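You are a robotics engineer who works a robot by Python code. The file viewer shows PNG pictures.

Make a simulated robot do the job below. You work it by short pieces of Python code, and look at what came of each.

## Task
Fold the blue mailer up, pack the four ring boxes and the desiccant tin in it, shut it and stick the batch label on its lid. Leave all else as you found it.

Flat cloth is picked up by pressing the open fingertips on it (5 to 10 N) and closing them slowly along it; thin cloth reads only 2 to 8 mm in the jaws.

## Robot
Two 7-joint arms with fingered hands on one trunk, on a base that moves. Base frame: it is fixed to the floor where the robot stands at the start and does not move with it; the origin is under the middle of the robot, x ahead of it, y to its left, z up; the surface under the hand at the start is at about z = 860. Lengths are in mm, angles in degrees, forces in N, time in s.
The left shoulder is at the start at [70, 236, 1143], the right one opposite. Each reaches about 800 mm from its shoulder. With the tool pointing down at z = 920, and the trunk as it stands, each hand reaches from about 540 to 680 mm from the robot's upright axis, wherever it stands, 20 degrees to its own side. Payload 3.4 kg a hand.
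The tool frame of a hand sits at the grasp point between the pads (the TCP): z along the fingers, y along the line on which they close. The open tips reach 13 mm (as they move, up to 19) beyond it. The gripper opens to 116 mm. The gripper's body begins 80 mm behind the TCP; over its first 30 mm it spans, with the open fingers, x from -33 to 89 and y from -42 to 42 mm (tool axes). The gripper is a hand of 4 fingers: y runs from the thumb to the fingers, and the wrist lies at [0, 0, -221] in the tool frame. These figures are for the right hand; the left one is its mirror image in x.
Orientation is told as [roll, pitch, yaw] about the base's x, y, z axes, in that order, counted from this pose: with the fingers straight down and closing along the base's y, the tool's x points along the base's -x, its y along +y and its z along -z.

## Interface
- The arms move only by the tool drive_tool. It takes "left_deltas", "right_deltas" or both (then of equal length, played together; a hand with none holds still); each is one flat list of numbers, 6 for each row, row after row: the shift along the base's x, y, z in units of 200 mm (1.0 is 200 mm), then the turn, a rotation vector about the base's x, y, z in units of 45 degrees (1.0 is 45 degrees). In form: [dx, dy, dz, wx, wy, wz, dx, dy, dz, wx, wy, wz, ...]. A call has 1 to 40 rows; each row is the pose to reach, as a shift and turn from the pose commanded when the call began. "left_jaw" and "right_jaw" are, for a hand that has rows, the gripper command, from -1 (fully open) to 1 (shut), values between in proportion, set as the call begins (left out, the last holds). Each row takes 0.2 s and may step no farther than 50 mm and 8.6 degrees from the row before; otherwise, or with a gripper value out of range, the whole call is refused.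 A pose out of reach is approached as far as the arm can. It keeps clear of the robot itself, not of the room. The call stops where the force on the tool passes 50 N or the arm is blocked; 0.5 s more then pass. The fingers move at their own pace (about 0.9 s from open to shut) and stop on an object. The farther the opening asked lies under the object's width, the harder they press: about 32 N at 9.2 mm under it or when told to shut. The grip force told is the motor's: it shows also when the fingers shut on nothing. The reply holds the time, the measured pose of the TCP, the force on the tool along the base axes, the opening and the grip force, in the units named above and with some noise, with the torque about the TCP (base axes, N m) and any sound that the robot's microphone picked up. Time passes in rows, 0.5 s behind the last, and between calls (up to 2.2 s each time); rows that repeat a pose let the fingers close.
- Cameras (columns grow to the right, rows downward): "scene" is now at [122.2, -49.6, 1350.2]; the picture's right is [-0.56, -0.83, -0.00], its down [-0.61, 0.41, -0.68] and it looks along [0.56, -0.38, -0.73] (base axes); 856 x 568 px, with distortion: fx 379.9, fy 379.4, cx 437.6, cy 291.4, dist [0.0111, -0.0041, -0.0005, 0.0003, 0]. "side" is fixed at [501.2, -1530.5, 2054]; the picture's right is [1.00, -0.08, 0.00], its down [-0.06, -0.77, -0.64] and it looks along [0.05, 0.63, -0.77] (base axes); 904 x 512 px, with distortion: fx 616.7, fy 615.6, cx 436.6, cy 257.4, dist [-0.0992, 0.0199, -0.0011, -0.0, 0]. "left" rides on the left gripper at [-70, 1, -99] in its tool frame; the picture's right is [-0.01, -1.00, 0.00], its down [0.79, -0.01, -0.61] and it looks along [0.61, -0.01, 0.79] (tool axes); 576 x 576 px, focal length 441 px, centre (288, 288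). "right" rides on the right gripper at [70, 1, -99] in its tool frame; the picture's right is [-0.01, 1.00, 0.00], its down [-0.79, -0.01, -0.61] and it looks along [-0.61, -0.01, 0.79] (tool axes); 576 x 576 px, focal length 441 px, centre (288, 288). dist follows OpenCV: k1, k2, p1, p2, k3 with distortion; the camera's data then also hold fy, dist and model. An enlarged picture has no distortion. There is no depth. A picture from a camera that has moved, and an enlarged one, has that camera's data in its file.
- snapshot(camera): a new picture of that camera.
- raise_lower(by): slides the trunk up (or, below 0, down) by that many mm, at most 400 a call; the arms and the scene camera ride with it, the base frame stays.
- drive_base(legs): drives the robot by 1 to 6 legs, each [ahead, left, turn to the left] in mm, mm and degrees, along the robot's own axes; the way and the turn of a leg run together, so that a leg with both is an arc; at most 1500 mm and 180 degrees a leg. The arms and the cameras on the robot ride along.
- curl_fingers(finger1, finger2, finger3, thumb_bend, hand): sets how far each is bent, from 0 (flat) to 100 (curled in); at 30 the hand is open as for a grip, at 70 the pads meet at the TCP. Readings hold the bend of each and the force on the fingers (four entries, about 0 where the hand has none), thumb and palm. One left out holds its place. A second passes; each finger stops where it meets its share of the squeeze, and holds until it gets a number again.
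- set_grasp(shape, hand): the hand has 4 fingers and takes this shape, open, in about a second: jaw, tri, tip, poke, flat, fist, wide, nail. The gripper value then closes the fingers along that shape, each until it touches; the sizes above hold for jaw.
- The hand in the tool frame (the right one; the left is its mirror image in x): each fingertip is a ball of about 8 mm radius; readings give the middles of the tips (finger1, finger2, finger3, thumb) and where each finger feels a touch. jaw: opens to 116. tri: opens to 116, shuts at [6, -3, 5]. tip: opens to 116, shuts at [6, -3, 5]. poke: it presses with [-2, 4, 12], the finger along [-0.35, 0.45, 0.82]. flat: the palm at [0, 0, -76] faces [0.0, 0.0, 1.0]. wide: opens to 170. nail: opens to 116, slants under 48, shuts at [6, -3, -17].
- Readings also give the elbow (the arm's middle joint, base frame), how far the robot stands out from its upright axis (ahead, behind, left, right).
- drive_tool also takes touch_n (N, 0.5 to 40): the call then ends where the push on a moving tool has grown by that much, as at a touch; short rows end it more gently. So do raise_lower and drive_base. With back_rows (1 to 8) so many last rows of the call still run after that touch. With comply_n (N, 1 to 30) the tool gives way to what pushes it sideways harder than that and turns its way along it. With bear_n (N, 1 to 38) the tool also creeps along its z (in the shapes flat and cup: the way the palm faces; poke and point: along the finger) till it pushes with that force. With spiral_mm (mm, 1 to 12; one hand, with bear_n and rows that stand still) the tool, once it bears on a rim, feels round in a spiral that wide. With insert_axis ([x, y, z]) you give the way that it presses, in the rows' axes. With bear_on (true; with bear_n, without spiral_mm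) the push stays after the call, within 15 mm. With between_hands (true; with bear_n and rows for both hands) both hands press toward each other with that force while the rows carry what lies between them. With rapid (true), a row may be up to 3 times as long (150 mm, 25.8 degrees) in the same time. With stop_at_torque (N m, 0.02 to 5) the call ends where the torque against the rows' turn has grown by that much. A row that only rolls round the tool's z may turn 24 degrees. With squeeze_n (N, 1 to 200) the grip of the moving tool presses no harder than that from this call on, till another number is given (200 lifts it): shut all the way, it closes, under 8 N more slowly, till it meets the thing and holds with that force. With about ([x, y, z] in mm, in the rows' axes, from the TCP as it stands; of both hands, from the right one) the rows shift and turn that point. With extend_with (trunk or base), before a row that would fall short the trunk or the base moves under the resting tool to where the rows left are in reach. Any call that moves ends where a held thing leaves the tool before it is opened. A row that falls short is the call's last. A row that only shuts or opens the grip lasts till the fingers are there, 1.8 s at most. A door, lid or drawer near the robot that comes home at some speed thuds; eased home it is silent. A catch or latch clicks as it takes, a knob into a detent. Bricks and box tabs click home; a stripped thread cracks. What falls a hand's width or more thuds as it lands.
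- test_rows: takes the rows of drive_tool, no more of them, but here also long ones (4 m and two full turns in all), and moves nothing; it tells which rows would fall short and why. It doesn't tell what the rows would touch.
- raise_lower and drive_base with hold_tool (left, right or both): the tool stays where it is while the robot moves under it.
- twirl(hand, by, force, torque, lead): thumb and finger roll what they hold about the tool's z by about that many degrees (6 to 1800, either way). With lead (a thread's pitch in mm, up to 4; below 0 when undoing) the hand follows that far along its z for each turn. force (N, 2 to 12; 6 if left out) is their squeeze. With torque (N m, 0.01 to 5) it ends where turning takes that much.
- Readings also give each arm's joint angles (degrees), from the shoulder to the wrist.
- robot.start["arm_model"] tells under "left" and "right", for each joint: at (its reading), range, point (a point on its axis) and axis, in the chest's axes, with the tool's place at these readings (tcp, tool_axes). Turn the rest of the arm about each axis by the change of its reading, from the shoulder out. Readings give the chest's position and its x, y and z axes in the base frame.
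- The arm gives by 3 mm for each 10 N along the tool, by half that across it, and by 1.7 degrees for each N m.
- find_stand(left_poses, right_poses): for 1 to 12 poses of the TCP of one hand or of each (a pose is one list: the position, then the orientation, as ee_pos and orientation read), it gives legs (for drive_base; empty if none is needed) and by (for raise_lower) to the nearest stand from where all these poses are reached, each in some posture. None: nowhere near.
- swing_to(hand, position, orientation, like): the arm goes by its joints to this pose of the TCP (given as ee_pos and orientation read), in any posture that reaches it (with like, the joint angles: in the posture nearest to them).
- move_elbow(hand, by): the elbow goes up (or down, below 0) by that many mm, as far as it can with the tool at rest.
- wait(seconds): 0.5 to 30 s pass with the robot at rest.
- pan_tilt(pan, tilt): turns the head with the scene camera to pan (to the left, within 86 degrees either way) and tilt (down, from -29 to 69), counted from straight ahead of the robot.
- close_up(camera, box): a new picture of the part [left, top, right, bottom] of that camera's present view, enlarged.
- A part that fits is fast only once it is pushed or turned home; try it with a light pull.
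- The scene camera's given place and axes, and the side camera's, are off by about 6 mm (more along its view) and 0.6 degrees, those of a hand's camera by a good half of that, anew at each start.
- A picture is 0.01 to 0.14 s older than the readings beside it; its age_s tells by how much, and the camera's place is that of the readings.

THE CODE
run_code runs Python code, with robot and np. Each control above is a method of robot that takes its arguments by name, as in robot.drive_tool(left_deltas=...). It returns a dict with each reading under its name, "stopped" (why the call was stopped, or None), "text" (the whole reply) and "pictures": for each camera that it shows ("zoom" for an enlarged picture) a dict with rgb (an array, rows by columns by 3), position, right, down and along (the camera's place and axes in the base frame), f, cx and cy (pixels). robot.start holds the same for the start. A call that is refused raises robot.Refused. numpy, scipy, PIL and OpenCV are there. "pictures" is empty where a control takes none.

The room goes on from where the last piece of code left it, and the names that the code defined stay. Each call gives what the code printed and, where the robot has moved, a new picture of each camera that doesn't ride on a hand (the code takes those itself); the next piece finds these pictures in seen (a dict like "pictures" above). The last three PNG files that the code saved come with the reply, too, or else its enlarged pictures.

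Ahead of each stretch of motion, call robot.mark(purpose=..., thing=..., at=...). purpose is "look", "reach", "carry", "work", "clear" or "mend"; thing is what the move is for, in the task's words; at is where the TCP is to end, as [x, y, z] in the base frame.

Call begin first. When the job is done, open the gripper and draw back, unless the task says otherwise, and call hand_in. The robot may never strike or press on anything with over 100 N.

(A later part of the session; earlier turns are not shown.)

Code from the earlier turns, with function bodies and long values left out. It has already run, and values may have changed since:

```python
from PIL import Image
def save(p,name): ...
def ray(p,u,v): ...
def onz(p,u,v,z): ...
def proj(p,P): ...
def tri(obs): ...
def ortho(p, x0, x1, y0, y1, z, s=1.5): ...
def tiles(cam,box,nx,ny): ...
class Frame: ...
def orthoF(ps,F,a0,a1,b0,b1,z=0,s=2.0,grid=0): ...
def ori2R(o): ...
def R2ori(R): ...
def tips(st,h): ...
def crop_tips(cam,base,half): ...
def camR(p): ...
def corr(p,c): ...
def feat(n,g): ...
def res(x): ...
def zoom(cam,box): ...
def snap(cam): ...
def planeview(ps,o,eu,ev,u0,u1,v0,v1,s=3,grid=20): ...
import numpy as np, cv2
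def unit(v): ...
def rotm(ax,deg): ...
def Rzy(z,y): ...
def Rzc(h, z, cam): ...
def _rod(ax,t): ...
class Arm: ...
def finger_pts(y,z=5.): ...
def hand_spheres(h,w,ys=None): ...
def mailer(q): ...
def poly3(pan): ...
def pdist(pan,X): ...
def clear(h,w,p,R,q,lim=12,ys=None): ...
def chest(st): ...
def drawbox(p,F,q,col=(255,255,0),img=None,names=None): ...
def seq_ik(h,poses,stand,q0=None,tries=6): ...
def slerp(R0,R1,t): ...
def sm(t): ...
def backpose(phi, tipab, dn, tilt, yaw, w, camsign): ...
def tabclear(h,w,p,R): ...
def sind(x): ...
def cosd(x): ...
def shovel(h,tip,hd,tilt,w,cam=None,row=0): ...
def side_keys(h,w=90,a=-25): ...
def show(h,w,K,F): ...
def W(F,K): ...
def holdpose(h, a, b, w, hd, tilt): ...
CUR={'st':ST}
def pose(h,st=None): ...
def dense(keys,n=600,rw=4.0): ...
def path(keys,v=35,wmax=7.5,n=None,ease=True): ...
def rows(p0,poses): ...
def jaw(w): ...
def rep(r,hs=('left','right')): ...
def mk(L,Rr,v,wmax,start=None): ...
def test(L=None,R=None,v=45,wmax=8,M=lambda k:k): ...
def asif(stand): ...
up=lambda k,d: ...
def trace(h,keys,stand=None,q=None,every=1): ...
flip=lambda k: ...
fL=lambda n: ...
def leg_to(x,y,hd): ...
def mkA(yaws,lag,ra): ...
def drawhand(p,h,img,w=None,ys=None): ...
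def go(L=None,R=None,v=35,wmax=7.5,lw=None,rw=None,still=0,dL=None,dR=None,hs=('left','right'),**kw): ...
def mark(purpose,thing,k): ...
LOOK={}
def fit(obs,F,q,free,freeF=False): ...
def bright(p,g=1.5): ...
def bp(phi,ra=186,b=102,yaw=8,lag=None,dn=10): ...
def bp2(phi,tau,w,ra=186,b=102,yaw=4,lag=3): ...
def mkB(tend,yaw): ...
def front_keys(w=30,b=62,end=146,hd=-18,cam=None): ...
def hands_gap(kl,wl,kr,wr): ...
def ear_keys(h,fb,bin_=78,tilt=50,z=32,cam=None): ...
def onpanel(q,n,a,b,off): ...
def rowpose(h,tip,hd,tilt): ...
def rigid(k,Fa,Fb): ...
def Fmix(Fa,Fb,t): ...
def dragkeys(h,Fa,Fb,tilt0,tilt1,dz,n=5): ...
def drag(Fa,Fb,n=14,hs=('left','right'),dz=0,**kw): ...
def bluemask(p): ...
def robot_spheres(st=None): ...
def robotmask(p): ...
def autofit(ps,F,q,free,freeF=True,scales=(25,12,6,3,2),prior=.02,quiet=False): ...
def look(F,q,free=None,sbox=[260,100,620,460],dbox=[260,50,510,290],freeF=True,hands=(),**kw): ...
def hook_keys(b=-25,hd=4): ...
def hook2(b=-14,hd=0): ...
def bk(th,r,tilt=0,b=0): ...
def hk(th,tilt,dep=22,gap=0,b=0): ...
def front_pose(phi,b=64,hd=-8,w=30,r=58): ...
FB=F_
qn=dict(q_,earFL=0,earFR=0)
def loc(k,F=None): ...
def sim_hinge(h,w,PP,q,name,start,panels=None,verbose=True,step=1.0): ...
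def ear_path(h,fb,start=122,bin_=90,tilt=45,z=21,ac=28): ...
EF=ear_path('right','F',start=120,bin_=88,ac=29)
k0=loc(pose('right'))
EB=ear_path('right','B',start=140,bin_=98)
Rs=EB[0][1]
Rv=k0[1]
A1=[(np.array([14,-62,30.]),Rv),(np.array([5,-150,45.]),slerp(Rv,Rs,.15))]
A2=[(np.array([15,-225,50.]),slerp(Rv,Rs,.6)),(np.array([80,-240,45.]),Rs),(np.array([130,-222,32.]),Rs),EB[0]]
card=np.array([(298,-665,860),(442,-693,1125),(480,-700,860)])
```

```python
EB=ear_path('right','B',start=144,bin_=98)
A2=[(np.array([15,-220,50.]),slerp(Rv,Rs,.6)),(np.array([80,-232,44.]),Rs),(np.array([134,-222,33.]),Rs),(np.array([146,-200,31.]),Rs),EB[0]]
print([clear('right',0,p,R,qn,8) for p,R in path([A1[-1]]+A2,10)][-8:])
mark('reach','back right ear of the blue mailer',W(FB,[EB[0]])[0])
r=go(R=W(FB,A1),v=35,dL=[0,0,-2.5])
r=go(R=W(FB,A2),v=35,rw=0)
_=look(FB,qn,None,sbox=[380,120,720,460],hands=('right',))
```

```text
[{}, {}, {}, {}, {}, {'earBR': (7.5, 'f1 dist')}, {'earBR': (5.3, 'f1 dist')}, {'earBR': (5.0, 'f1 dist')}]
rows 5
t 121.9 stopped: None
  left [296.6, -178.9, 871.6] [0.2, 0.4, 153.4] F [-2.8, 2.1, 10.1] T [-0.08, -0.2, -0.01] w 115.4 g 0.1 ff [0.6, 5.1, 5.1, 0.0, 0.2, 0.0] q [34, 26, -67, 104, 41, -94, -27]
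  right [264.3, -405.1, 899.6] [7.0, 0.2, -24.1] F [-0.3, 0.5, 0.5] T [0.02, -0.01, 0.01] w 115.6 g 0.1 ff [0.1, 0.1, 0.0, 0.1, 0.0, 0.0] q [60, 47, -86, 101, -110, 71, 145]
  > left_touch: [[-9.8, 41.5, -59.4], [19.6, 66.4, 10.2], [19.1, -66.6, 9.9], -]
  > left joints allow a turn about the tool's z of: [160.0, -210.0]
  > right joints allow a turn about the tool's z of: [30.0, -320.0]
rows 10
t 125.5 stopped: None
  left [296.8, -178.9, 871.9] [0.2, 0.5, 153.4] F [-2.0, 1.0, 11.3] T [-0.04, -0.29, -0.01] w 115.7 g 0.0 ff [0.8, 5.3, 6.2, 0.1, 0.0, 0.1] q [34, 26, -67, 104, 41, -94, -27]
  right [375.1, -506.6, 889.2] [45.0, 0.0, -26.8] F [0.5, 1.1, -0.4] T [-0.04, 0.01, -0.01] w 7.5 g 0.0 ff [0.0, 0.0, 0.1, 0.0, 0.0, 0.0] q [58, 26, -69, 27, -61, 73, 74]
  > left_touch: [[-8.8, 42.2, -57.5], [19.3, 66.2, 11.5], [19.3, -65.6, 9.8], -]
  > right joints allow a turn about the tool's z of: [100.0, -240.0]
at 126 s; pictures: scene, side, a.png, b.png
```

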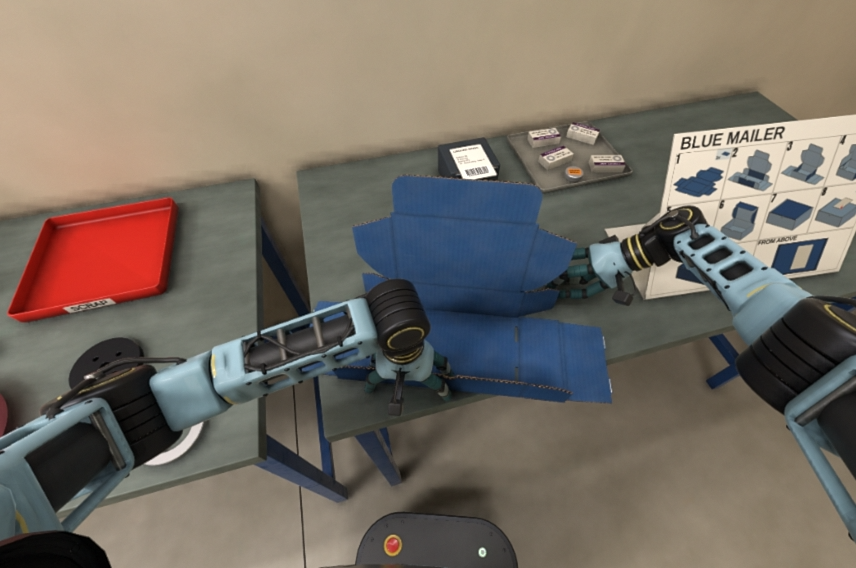

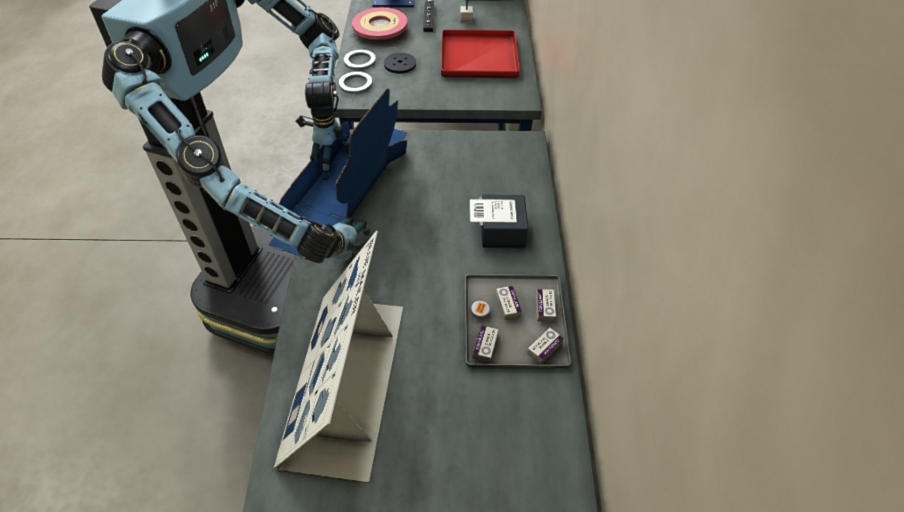

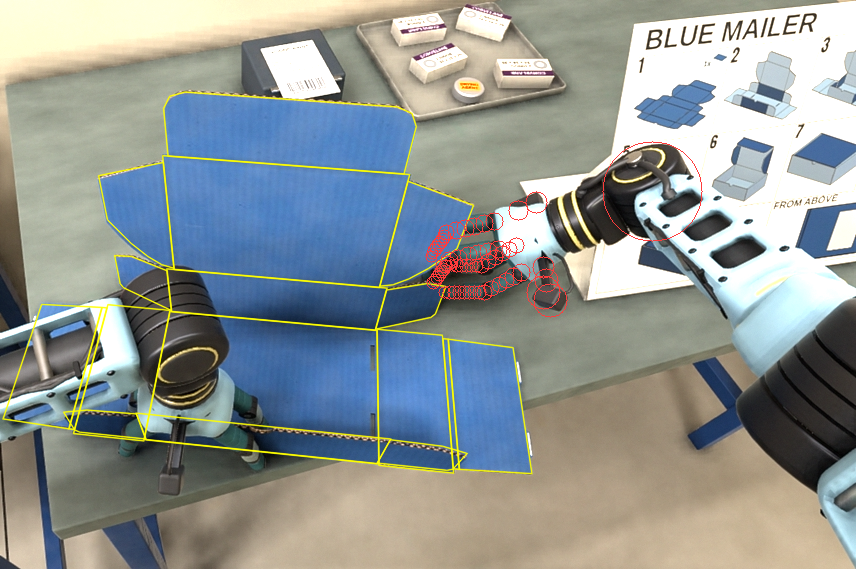

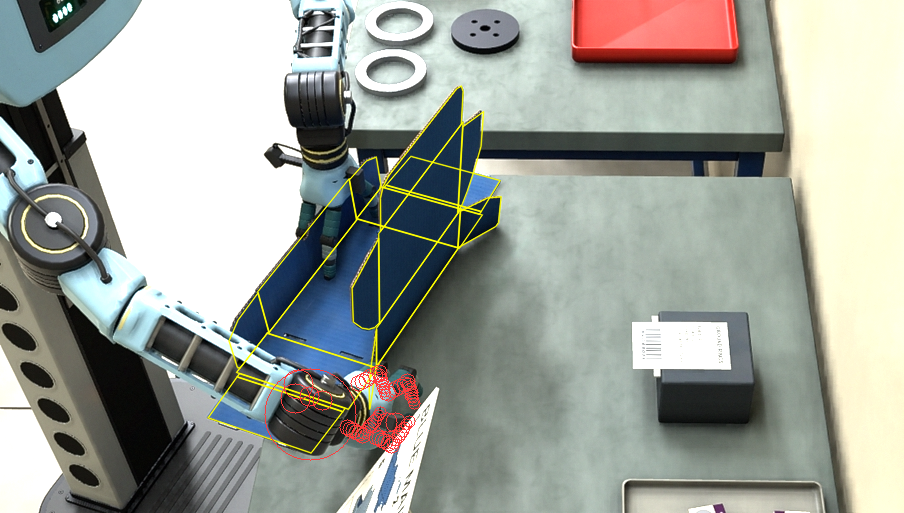

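```python
print(CUR['st']['right_fingertips'],CUR['st']['right_bend'])
mark('work','back right ear of the blue mailer',W(FB,[EB[-1]])[0])
r=go(R=W(FB,EB[1:-1]),v=18)
qq=dict(qn,earBR=110)
_=look(FB,qq,None,sbox=[380,120,720,460],hands=('right',))
p=snap('right'); Image.fromarray(bright(p,1.7)).save('c.png')
```

```text
[[19.8, 20.3, 5.3], [-19.5, 24.5, 4.5], [-18.8, -9.6, 5.3], [18.7, -6.9, 5.9]] [62.0, 58.0, 69.0, 70.0]
rows 11
t 129.1 stopped: None
  left [296.8, -177.9, 873.4] [0.2, 0.5, 153.4] F [-2.1, 0.9, 12.6] T [0.09, -0.31, 0.04] w 115.5 g 0.0 ff [0.6, 4.1, 7.9, 0.1, 0.1, 0.0] q [34, 26, -67, 104, 41, -94, -27]
  right [303.5, -385.5, 890.0] [45.0, -0.1, -26.8] F [-1.1, 0.1, 0.0] T [-0.03, 0.0, 0.0] w 0.3 g 32.0 ff [0.1, 0.0, 0.1, 0.0, 0.1, 0.1] q [46, 50, -75, 86, -70, 48, 103]
  > left_touch: [[-9.5, 43.8, -58.2], [18.8, 66.2, 10.8], [19.1, -65.8, 9.7], -]
  > right joints allow a turn about the tool's z of: [70.0, -270.0]
at 129 s; pictures: scene, side, a.png, b.png, c.png
```

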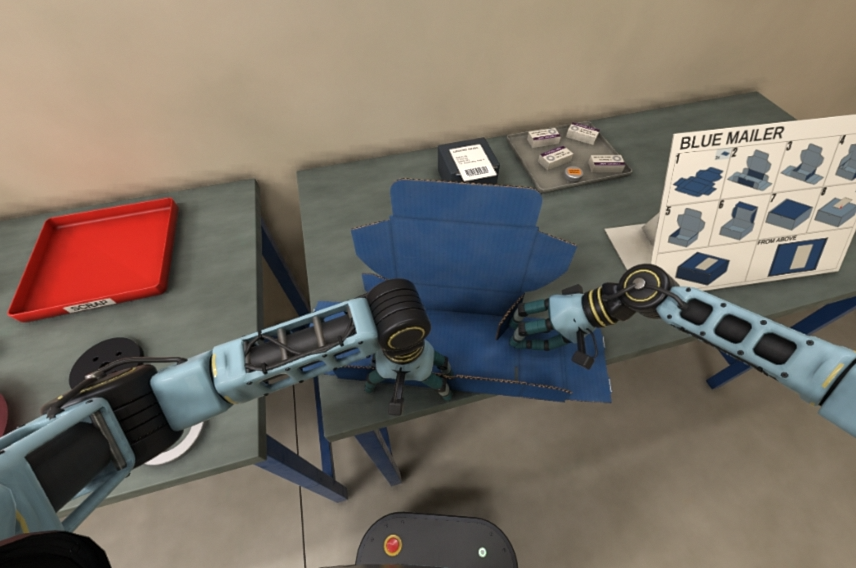

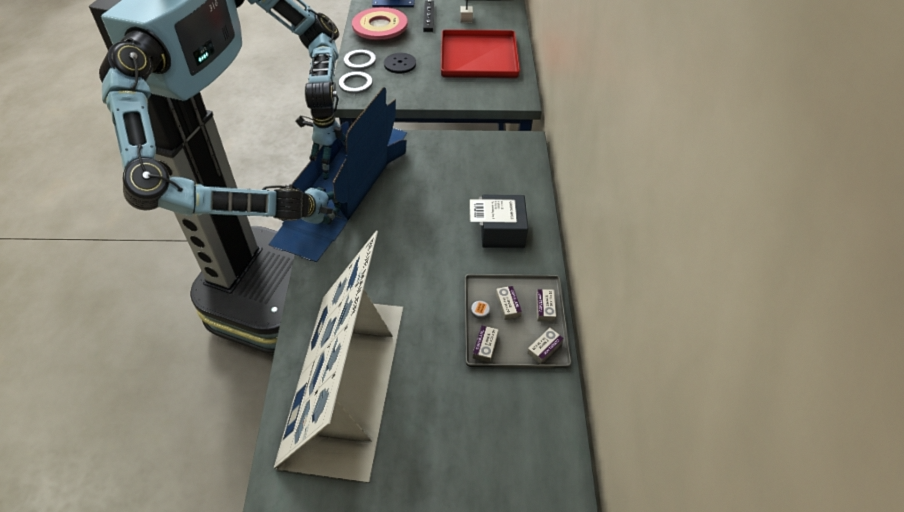

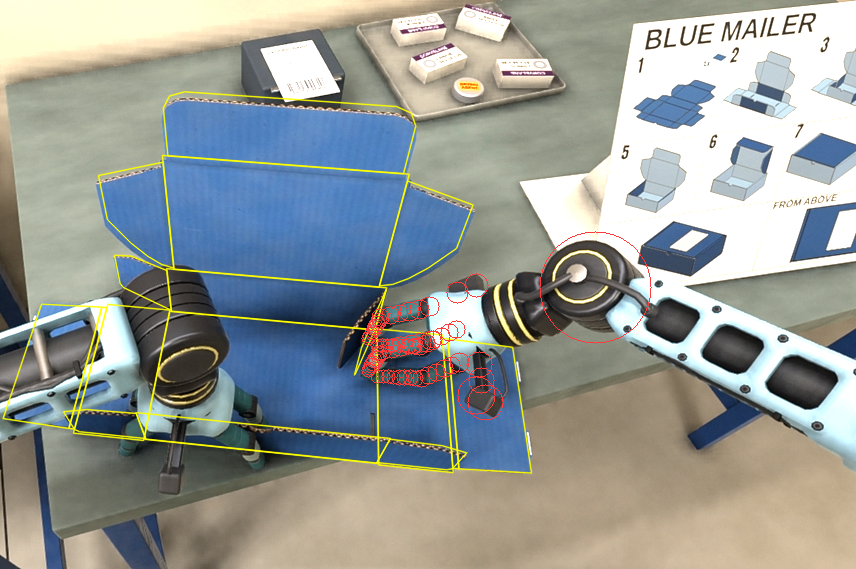

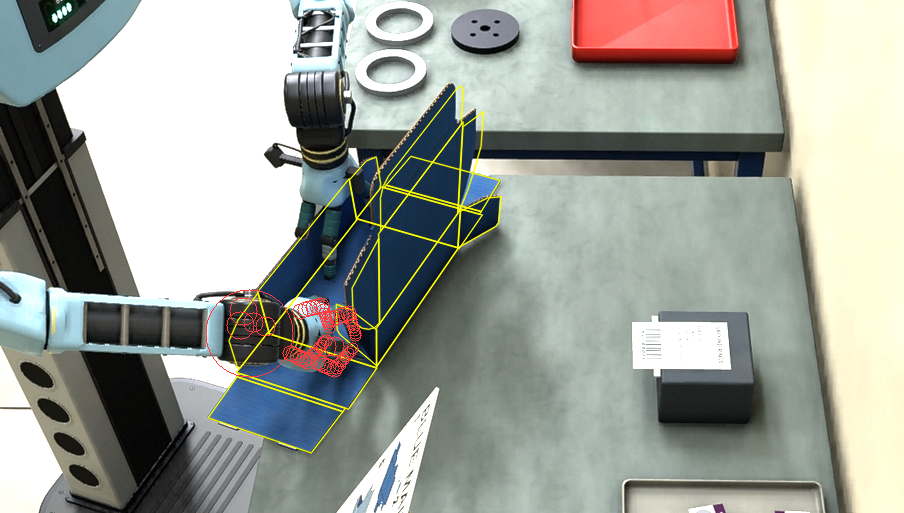

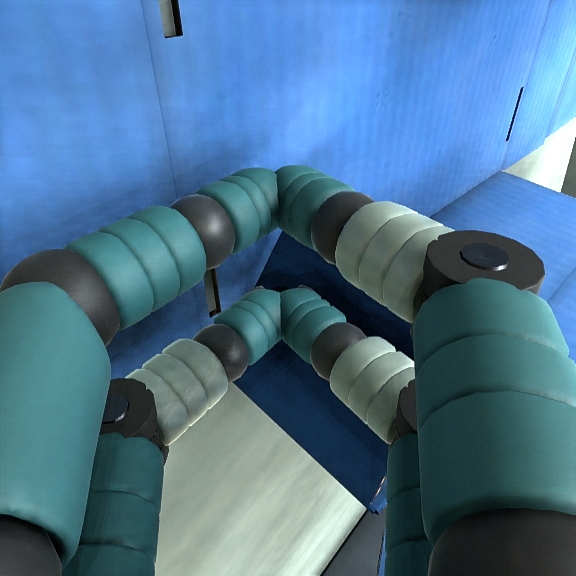

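```python
p=zoom('scene',[480,270,570,360]); 
F2,q2=autofit([LOOK['scene'],LOOK['side']],FB,qq,['back','lid'],True)
img=np.ascontiguousarray(bright(p,2.0))
for e,c in ((110,(255,255,0)),(125,(0,255,0)),(140,(255,0,0))):
    uv=proj(p,FB.w(poly3(mailer(dict(q2,earBR=e))['earBR']))); cv2.polylines(img,[np.int32(uv)],True,c,1)
Image.fromarray(img).save('a.png'); print(loc(pose('right'))[0])
```

```text
fit [ 328.4 -269.8] -26.3 {'back': 84.7, 'lid': 0.2, 'earBL': -24, 'earBR': 110, 'front': 89, 'earFL': 0, 'earFR': 0} median 1.12 n 539
[  28.  -115.    29.7]
at 129 s; pictures: a.png
```

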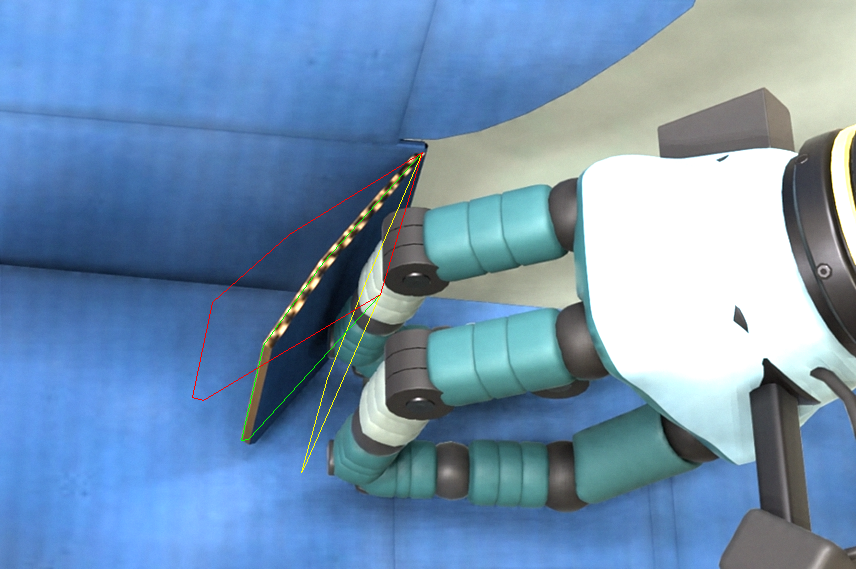

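```python
qn.update(back=84.7,earBR=70)
EF=ear_path('right','F',start=118,ac=29,bin_=97)
B1=[EB[-1]]
B2=[(np.array([20,-150,32.]),Rs),(np.array([-10,-200,33.]),Rs),(np.array([-60,-224,33.]),Rs),(np.array([-106,-220,32.]),Rs),(np.array([-119,-200,31.]),Rs),EF[0]]
for p,R in path(B1+B2,15): print(np.round(p),clear('right',0,p,R,qn,12),tabclear('right',0,*W(FB,[(p,R)])[0]))
print(sim_hinge('right',0,path(EF,12),qn,'earFR',0))
trace('right',W(FB,B1+B2+EF))
_=test(R=W(FB,B1+B2+EF))
print(hands_gap(pose('left'),116,W(FB,EF)[-1],0))
```

```text
[  28. -113.   31.] {'base': (10.9, 'f3 tip'), 'earBR': (-8.1, 'f3 dist'), 'outR': (11.4, 'f3 tip')} {'table': (13.9, 'f3 tip')}
[  26. -127.   31.] {'earBR': (-7.7, 'f3 tip'), 'outR': (11.2, 'f3 tip')} {'table': (14.2, 'f3 tip')}
[  23. -141.   32.] {'earBR': (-9.5, 'f2 tip'), 'outR': (11.6, 'f3 tip')} {'table': (14.6, 'f3 tip')}
[  18. -155.   32.] {'earBR': (1.7, 'f2 tip'), 'outR': (11.9, 'f3 tip')} {'table': (14.9, 'f3 tip')}
[  13. -168.   32.] {} {'table': (15.2, 'f3 tip')}
[   6. -181.   33.] {} {'table': (15.5, 'f3 tip')}
[  -3. -193.   33.] {} {'table': (15.7, 'f3 tip')}
[ -13. -203.   33.] {} {'table': (15.8, 'f3 tip')}
[ -25. -211.   33.] {} {'table': (15.8, 'f3 tip')}
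[ -38. -218.   33.] {} {'table': (16.9, 'f3 tip')}
[ -52. -223.   33.] {} {}
[ -66. -224.   33.] {} {}
[ -81. -223.   33.] {} {}
[ -95. -222.   32.] {'earFR': (11.8, 'f2 tip')} {}
[-109. -218.   32.] {'earFR': (11.6, 'f2 tip')} {}
[-118. -207.   31.] {'earFR': (11.3, 'f2 tip')} {}
[-119. -193.   31.] {'earFR': (10.8, 'f2 dist')} {}
[-118. -188.   31.] {'earFR': (9.8, 'f2 dist')} {}
[-114.4 -185.2   30.9] 0 {'earFR': (6.2, 'f2 dist')}
[-104.7 -180.9   30.9] 4.0 {'earFR': (0.5, 'f2 dist')}
[ -93.4 -180.6   30.9] 15.0 {'earFR': (0.1, 'f2 dist')}
[ -82.1 -180.6   30.9] 26.0 {'earFR': (-0.0, 'f2 tip')}
[ -70.8 -179.4   30.9] 37.0 {'earFR': (0.6, 'f2 tip')}
[ -59.8 -176.5   30.9] 46.0 {'earFR': (-0.2, 'f2 tip')}
[ -49.6 -171.7   30.9] 56.0 {'earFR': (0.6, 'f2 tip')}
[ -41.1 -164.2   30.9] 65.0 {'earFR': (0.2, 'f2 tip')}
[ -35.  -154.8   30.9] 74.0 {'earFR': (-0.2, 'f2 tip')}
[ -31.1 -144.1   30.9] 84.0 {'earFR': (0.4, 'f2 tip')}
[ -29.6 -132.9   30.9] 97.0 {'earFR': (-0.2, 'f1 tip')}
[ -29.1 -121.6   30.9] 118.0 {'earFR': (-0.2, 'f1 tip')}
[ -29.  -110.9   30.9] 134.0 {'earFR': (0.0, 'f1 tip')}
[ -29.  -106.6   30.9] 139.0 {'earFR': (0.0, 'f1 tip')}
[0, 4.0, 15.0, 26.0, 37.0, 46.0, 56.0, 65.0, 74.0, 84.0, 97.0, 118.0, 134.0, 139.0]
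0 [ 46  49 -74  85 -70  48 104] err 0 marg 58 elbow [ -41.7 -555.9 1167.4]
1 [ 43  54 -72  86 -66  50  98] err 0 marg 58 elbow [ -67.  -565.5 1176. ]
2 [ 38  63 -69  91 -62  51  91] err 0 marg 53 elbow [-108.3 -575.9 1193.4]
3 [ 30  73 -67 100 -58  46  86] err 0 marg 44 elbow [-149.3 -580.5 1217.8]
4 [ 23  79 -67 109 -57  40  85] err 0 marg 35 elbow [-172.9 -580.5 1237.2]
5 [ 21  79 -66 113 -62  37  89] err 0 marg 31 elbow [-174.1 -579.3 1233.8]
6 [ 20  77 -65 113 -66  36  93] err 0 marg 31 elbow [-171.  -578.2 1226.8]
7 [ 20  77 -64 113 -66  36  93] err 0 marg 31 elbow [-171.6 -577.8 1226.1]
8 [ 21  74 -64 111 -68  39  96] err 0 marg 31 elbow [-162.6 -576.6 1214.8]
9 [ 24  71 -63 107 -68  42  96] err 0 marg 33 elbow [-152.6 -575.4 1205.4]
10 [ 27  67 -63 103 -69  45  98] err 0 marg 37 elbow [-136.3 -573.3 1193.3]
11 [ 31  63 -65  99 -71  46 101] err 0 marg 42 elbow [-116.5 -570.  1181.5]
12 [ 34  59 -67  99 -74  45 104] err 0 marg 45 elbow [-102.  -567.2 1174.9]
13 [ 36  57 -70  99 -77  44 108] err 0 marg 45 elbow [ -90.  -564.4 1170.1]
14 [ 37  56 -71  99 -77  43 110] err 0 marg 45 elbow [ -84.5 -563.6 1169.2]
every row is in reach
right fingertips at the last pose, as now bent (base frame): [[243.0, -336.0, 893.0], [276.0, -354.0, 894.0], [273.0, -360.0, 888.0], [239.0, -343.0, 888.0]]
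(86, 'f2 tip', 'f1 tip')
at 129 s; pictures: scene, side
```

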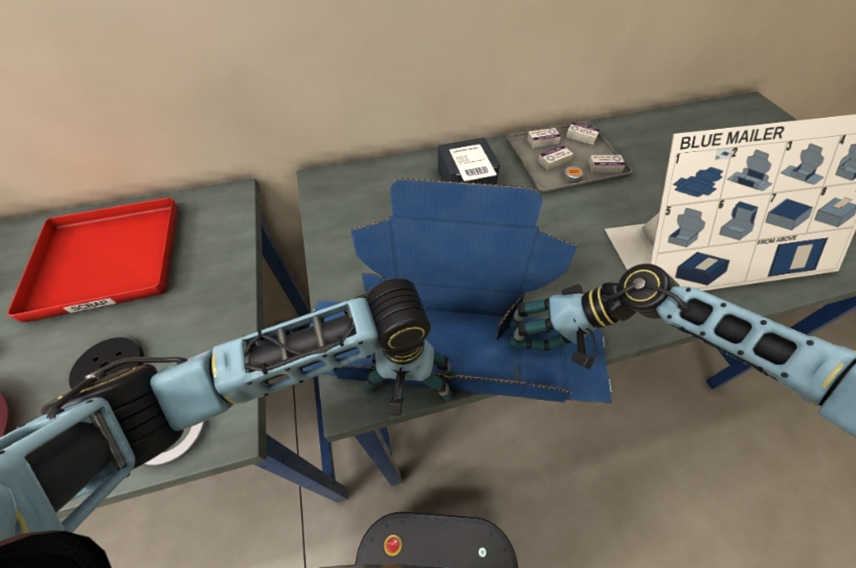

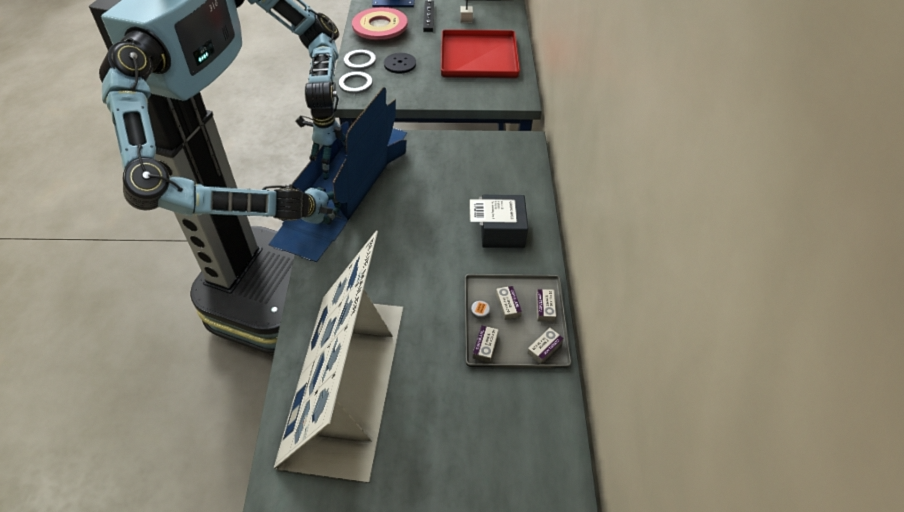

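```python
r=go(R=W(FB,[(np.array([28,-107,30.9]),Rs)]),v=10,hs=('right',))
mark('work','front right ear of the blue mailer',W(FB,[EF[-1]])[0])
EF=ear_path('right','F',start=118,ac=29,bin_=98)
K=B2+EF[1:]
r=go(R=W(FB,K),v=[30]*7+[20]*5+[14,10])
qq=dict(qn,earFR=135)
_=look(FB,qq,None,sbox=[420,220,660,460],hands=('right',))
```

```text
rows 1
t 130.1 stopped: None
  right [306.7, -378.8, 892.0] [44.9, -0.1, -26.9] F [-0.9, -0.6, 0.2] T [0.01, -0.01, -0.04] w 0.3 g 31.7 ff [0.0, 0.1, 0.0, 0.1, 0.1, 0.0] q [46, 49, -75, 86, -70, 47, 104]
  > left_touch: [[-8.6, 41.9, -57.9], [18.8, 66.2, 10.2], [18.6, -65.7, 10.7], -]
  > right joints allow a turn about the tool's z of: [70.0, -280.0]
rows 18
t 134.3 stopped: None
  left [297.3, -177.8, 873.4] [0.2, 0.5, 153.4] F [-1.3, 3.0, 12.4] T [-0.12, -0.23, 0.05] w 115.1 g 0.0 ff [0.5, 6.6, 5.8, 0.1, 0.0, 0.0] q [34, 26, -67, 104, 41, -93, -27]
  right [256.2, -352.6, 891.5] [45.3, 0.2, -27.0] F [-0.5, -1.6, 0.3] T [-0.02, 0.01, 0.01] w 0.3 g 32.6 ff [0.0, 0.0, 0.0, 0.0, 0.0, 0.1] q [42, 57, -77, 100, -74, 40, 109]
  > left_touch: [[-9.5, 44.0, -58.2], [18.1, 66.2, 10.9], [18.7, -66.3, 10.1], -]
  > right joints allow a turn about the tool's z of: [110.0, -280.0]
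at 134 s; pictures: scene, side, a.png, b.png
```

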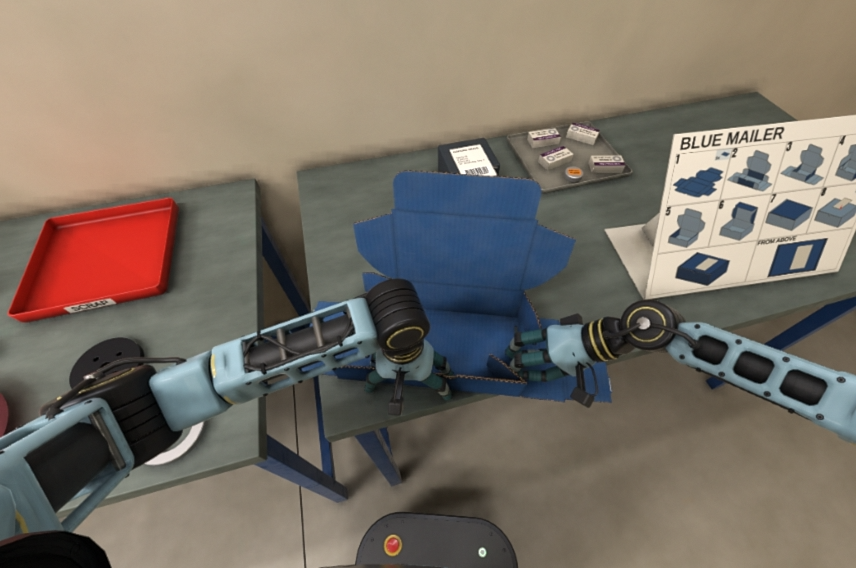

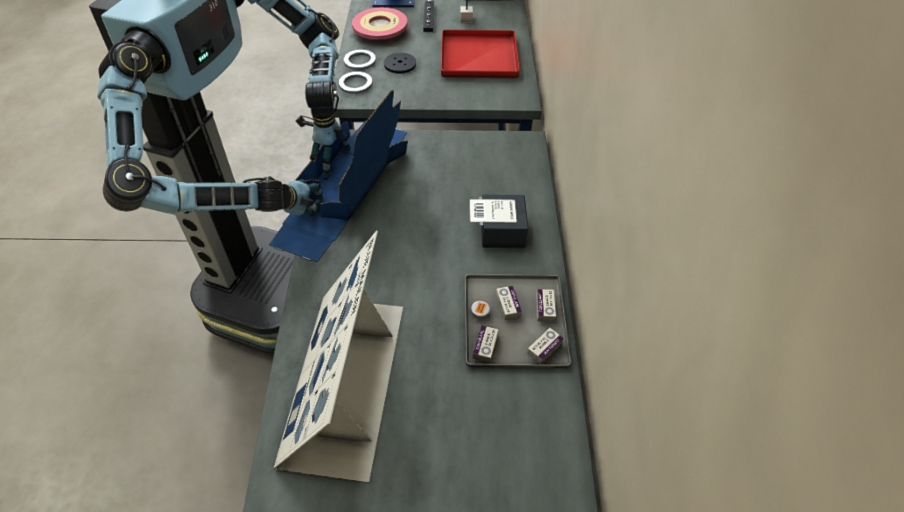

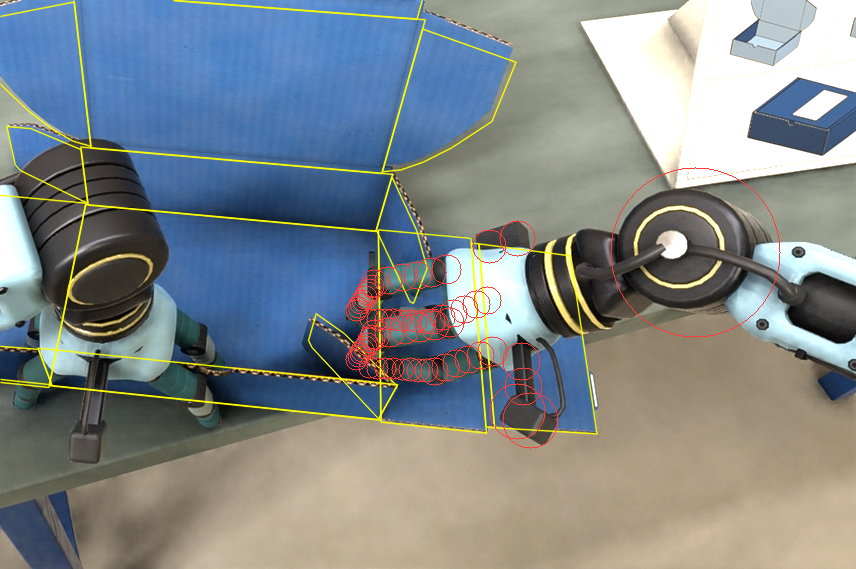

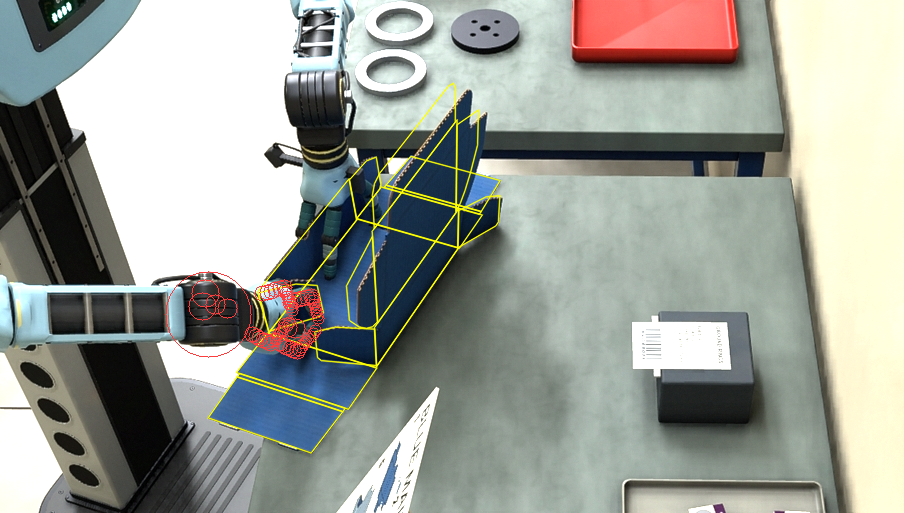

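```python
def upose(h,a,b,z,tilt,w,dh=0):
    """(a,|b|,z) = middle of the upper (inner) pair of tips"""
    s=1 if h=='left' else -1
    return shovel(h,(a,s*b,z),-s*90+dh,tilt,-w-32)[0]+0,shovel(h,(a,s*b,z),-s*90+dh,tilt,w)[1]
def lift_keys(h,w,a0,a1,tilt=66,ths=(0,8,15,30,45,60,75,90)):
    out=[]
    for th in ths:
        rho=np.interp(th,[0,15,30,45,90],[146,141,137,134,132]); n=np.interp(th,[0,15,30,45],[-19,-16,-13,-9.5])
        out.append(upose(h,np.interp(th,[15,90],[a0,a1]),120+rho*cosd(th)-n*sind(th),1.5+rho*sind(th)+n*cosd(th),tilt,w))
    return out
def roll_keys(h,w,a,back=130.5,st=((30,46),(60,37),(90,33),(115,37),(135,45),(147,55))):
    s=1 if h=='left' else -1; n='L' if s==1 else 'R'; out=[]
    for ph,r in st:
        R,t,_=mailer({'out'+n:90,'in'+n:ph})['in'+n]; T=R@[a,s*(200+r),-9.5]+t
        tilt=np.degrees(np.arccos(min(1,(back-abs(T[1]))/(w+16)))); out.append(upose(h,a,abs(T[1]),T[2],min(tilt,66),w)); 
        print(ph,r,T,round(tilt,1),'lower z',round(T[2]-(w+16)*sind(tilt)))
    return out
F2,qn=autofit([LOOK['scene'],LOOK['side']],FB,dict(qn,earFR=135,earBR=62),['back','lid'],False)
w=40
LK=lift_keys('right',w,-38,0); RK=roll_keys('right',w,0)
C1=[(np.array([-28,-170,34.]),Rs),(np.array([-34,-270,36.]),slerp(Rs,LK[0][1],.5))]
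C2=[upose('right',-38,296,12,62,w),upose('right',-38,285,-18,66,w),LK[0]]
q0=dict(qn,earFR=62)
for p,R in path([C1[-1]]+C2,10): print(np.round(p),clear('right',w,p,R,q0,12),tabclear('right',w,*W(FB,[(p,R)])[0]))
for (p,R),th in zip(LK,(0,8,15,30,45,60,75,90)): print(th,np.round(p),clear('right',w,p,R,dict(q0,outR=th),12),tabclear('right',w,*W(FB,[(p,R)])[0]))
for (p,R),ph in zip(RK,(30,60,90,115,135,147)): print(ph,np.round(p),clear('right',w,p,R,dict(q0,outR=90,inR=ph,earFR=90,earBR=90),12),hands_gap(pose('left'),116,W(FB,[(p,R)])[0],w))
trace('right',W(FB,C1+C2+LK[1:]+RK))
_=test(R=W(FB,C1+C2+LK[1:]+RK))
```

```text
fit [ 330.5 -270.3] -26.9 {'back': 83.6, 'lid': -4.2, 'earBL': -24, 'earBR': 62, 'front': 89, 'earFL': 0, 'earFR': 135} median 1.61 n 442
30 46 [   0.  -103.7  125.9] 61.4 lower z 77
60 37 [  0.  -89.7 107.4] 43.2 lower z 69
90 33 [  0.  -82.8  89.2] 31.5 lower z 60
115 37 [  0.  -77.4  71.7] 18.5 lower z 54
135 45 [  0.  -75.9  52.7] 12.9 lower z 40
147 55 [  0.  -76.3  36.3] 14.7 lower z 22
[ -34. -273.   35.] {'inR': (5.7, 'f3 tip')} {}
[ -35. -282.   31.] {} {}
[ -36. -290.   26.] {} {}
[ -36. -298.   20.] {} {}
[ -37. -305.   14.] {} {}
[ -38. -310.    6.] {} {}
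[ -38. -314.   -3.] {} {}
[ -38. -314.  -13.] {} {}
[ -38. -313.  -22.] {} {}
[ -38. -310.  -31.] {} {}
[ -38. -305.  -40.] {} {}
[ -38. -296.  -41.] {'inR': (8.5, 'f1 dist')} {}
[ -38. -287.  -41.] {'inR': (1.2, 'f1 dist')} {'table': (17.8, 'f2 tip')}
[ -38. -283.  -41.] {'inR': (-1.9, 'f1 dist')} {'table': (16.5, 'f2 tip')}
0 [ -38. -283.  -41.] {'inR': (-1.9, 'f1 dist')} {'table': (16.5, 'f2 tip')}
8 [ -38. -281.  -19.] {'inR': (-2.5, 'f1 dist')} {'table': (16.3, 'f2 tip')}
15 [ -38. -277.   -1.] {'inR': (-2.8, 'f1 dist')} {}
30 [ -30. -262.   36.] {'inR': (-2.6, 'f1 dist')} {'table': (11.8, 'f3 tip')}
45 [ -23. -238.   66.] {'inR': (-1.9, 'f1 dist')} {}
60 [ -15. -212.   89.] {'inR': (0.6, 'f1 tip')} {}
75 [  -8. -180.  104.] {'inR': (0.8, 'f1 tip')} {}
90 [  -0. -146.  110.] {'earFR': (11.9, 'f4 tip'), 'earBR': (9.0, 'f3 tip'), 'inR': (0.9, 'f1 tip')} {}
30 [  -0. -122.  104.] {'earFR': (8.6, 'f4 tip'), 'earBR': (7.0, 'f3 tip'), 'outR': (2.0, 'f3 tip'), 'spR': (2.0, 'f3 tip'), 'inR': (1.0, 'f1 tip')} (125, 'f2 prox', 'f1 tip')
60 [  -0. -114.   93.] {'earFR': (4.8, 'f4 tip'), 'earBR': (3.9, 'f3 tip'), 'outR': (1.7, 'f3 tip'), 'spR': (3.1, 'f3 tip'), 'inR': (1.0, 'f1 tip')} (104, 'f2 prox', 'f1 tip')
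90 [  -0. -110.   80.] {'earFR': (3.5, 'f4 tip'), 'earBR': (3.5, 'f3 tip'), 'outR': (1.5, 'f3 tip'), 'spR': (8.9, 'f3 tip'), 'inR': (0.9, 'f1 tip')} (91, 'f2 prox', 'f1 tip')
115 [  -0. -106.   69.] {'earFR': (3.3, 'f4 tip'), 'earBR': (3.3, 'f3 tip'), 'outR': (1.3, 'f3 tip'), 'inR': (0.7, 'f1 tip')} (81, 'f2 prox', 'f1 tip')
135 [  -0. -105.   52.] {'earFR': (3.2, 'f4 tip'), 'earBR': (3.2, 'f3 tip'), 'outR': (1.2, 'f3 tip'), 'inR': (0.5, 'f1 tip')} (74, 'f2 prox', 'f1 dist')
147 [  -0. -105.   35.] {'earFR': (3.3, 'f4 tip'), 'earBR': (3.3, 'f3 tip'), 'outR': (1.3, 'f3 tip'), 'inR': (0.3, 'f1 tip')} (71, 'f2 prox', 'f1 prox')
0 [ 38  63 -72  97 -65  46  97] err 0 marg 44 elbow [-109.4 -575.  1194.9]
1 [ 27  68 -62  79 -41  62  66] err 0 marg 48 elbow [-137.6 -574.  1198.6]
2 [ 28  55 -62  50 -35  78  50] err 0 marg 37 elbow [-103.3 -553.8 1155.4]
3 [ 32  42 -67  28 -32  87  42] err 0 marg 26 elbow [ -54.6 -525.  1124. ]
4 [ 31  45 -70  37 -29  81  44] err 0 marg 27 elbow [ -67.9 -532.  1129.2]
5 [ 30  52 -69  49 -28  77  47] err 0 marg 35 elbow [ -89.2 -547.4 1146.3]
6 [ 29  56 -69  57 -28  74  50] err 0 marg 38 elbow [-103.1 -556.3 1159.3]
7 [ 30  62 -67  68 -29  70  56] err 0 marg 41 elbow [-117.7 -567.4 1179.9]
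8 [ 31  65 -66  77 -30  65  62] err 0 marg 46 elbow [-124.5 -573.1 1192.9]
9 [ 33  66 -64  84 -33  62  68] err 0 marg 50 elbow [-124.1 -575.3 1198. ]
10 [ 34  65 -64  88 -35  58  74] err 0 marg 54 elbow [-117.  -575.1 1196.1]
11 [ 36  61 -64  90 -39  54  79] err 0 marg 54 elbow [-103.7 -572.1 1188.4]
12 [ 39  60 -67  94 -47  49  87] err 0 marg 50 elbow [ -93.3 -571.9 1188. ]
13 [ 52  59 -78 102 -73  47 116] err 0 marg 42 elbow [ -70.5 -579.  1208.8]
14 [ 57  55 -82 104 -90  53 132] err 0 marg 40 elbow [ -46.2 -575.4 1210.1]
15 [  52   46  -73  104 -107   69  144] err 0 marg 28 elbow [ -21.8 -556.3 1182.4]
16 [  40   39  -60  101 -120   81  144] err 0 marg 28 elbow [ -19.5 -527.  1139.1]
17 [  36   38  -57   99 -121   79  140] err 0 marg 29 elbow [ -27.6 -519.8 1127.1]
every row is in reach
right fingertips at the last pose, as now bent (base frame): [[269.0, -349.0, 892.0], [303.0, -366.0, 893.0], [299.0, -374.0, 891.0], [265.0, -357.0, 892.0]]
at 134 s; pictures: scene, side
```

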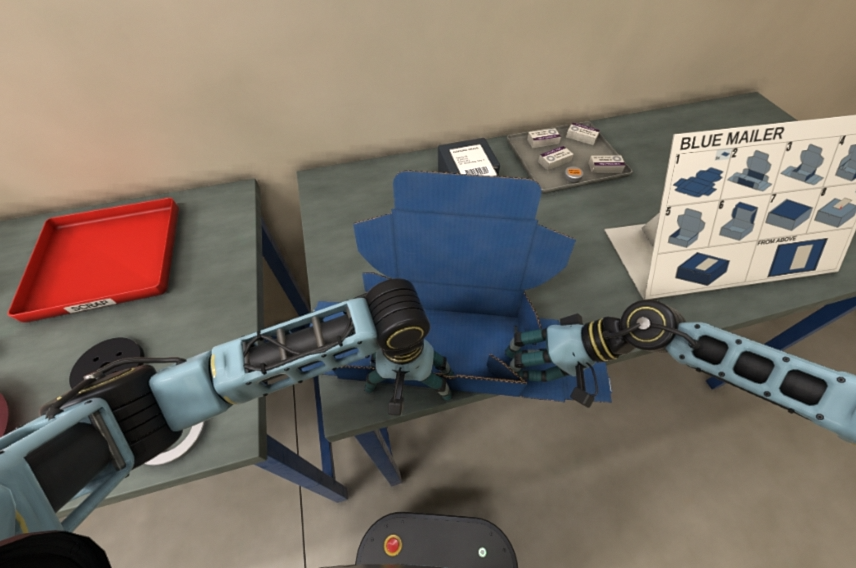

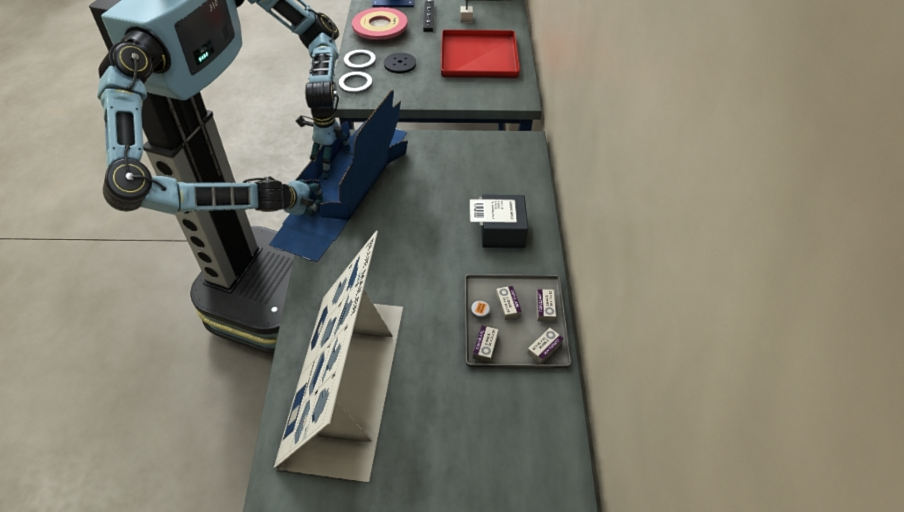

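```python
def lift_keys(h,w,a0,a1,tilt=66,ths=(0,8,15,30,45,60,75,90)):
    out=[]
    for th in ths:
        rho=np.interp(th,[0,15,30,45,90],[146,141,137,134,132]); n=np.interp(th,[0,15,30,45],[-19,-16,-13,-9.5])
        out.append(upose(h,np.interp(th,[30,90],[a0,a1]),120+rho*cosd(th)-n*sind(th),1.5+rho*sind(th)+n*cosd(th),tilt,w))
    return out
LK=lift_keys('right',w,-38,0)
C1=[(np.array([-28,-170,34.]),Rs),(np.array([-34,-282,38.]),slerp(Rs,LK[0][1],.6))]
C2=[upose('right',-38,296,10,63,w),upose('right',-38,288,-18,66,w),upose('right',-38,270,-20,66,w)]
mark('reach','right side wall of the blue mailer',W(FB,[C2[-1]])[0])
r=go(R=W(FB,C1),v=38,hs=('right',))
r=go(R=W(FB,C2),v=25,rw=w)
qn.update(back=80.5,lid=0.5,earFR=62,earBR=62)
_=look(FB,qn,None,sbox=[460,260,700,500],hands=('right',))
p=snap('right'); Image.fromarray(drawbox(p,FB,qn,img=np.ascontiguousarray(bright(p,1.7)))).save('c.png')
```

```text
rows 7
t 136.3 stopped: None
  right [172.9, -507.4, 898.7] [57.5, -0.2, -26.8] F [-0.1, 0.5, -0.3] T [0.01, 0.0, -0.02] w 0.3 g 31.8 ff [0.1, 0.1, 0.1, 0.0, 0.0, 0.0] q [29, 68, -64, 77, -37, 64, 63]
  > left_touch: [[-9.1, 43.7, -58.4], [18.6, 66.4, 11.2], [19.4, -65.1, 9.9], -]
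  > right joints allow a turn about the tool's z of: [110.0, -240.0]
rows 6
t 138.1 stopped: None
  left [297.1, -178.2, 873.3] [0.1, 0.6, 153.4] F [-1.3, 1.9, 12.1] T [-0.04, -0.25, 0.04] w 115.7 g 0.1 ff [0.7, 5.9, 6.4, 0.0, 0.2, 0.0] q [34, 26, -67, 104, 40, -94, -27]
  right [168.5, -509.1, 817.5] [66.1, 0.1, -26.9] F [-0.2, 0.1, -0.1] T [0.02, 0.0, -0.01] w 40.0 g 0.0 ff [0.0, 0.0, 0.0, 0.1, 0.1, 0.1] q [28, 45, -64, 38, -34, 82, 45]
  > left_touch: [[-9.0, 42.3, -57.9], [19.8, 66.0, 10.8], [18.7, -65.8, 11.3], -]
  > right joints allow a turn about the tool's z of: [130.0, -220.0]
at 138 s; pictures: scene, side, a.png, b.png, c.png
```

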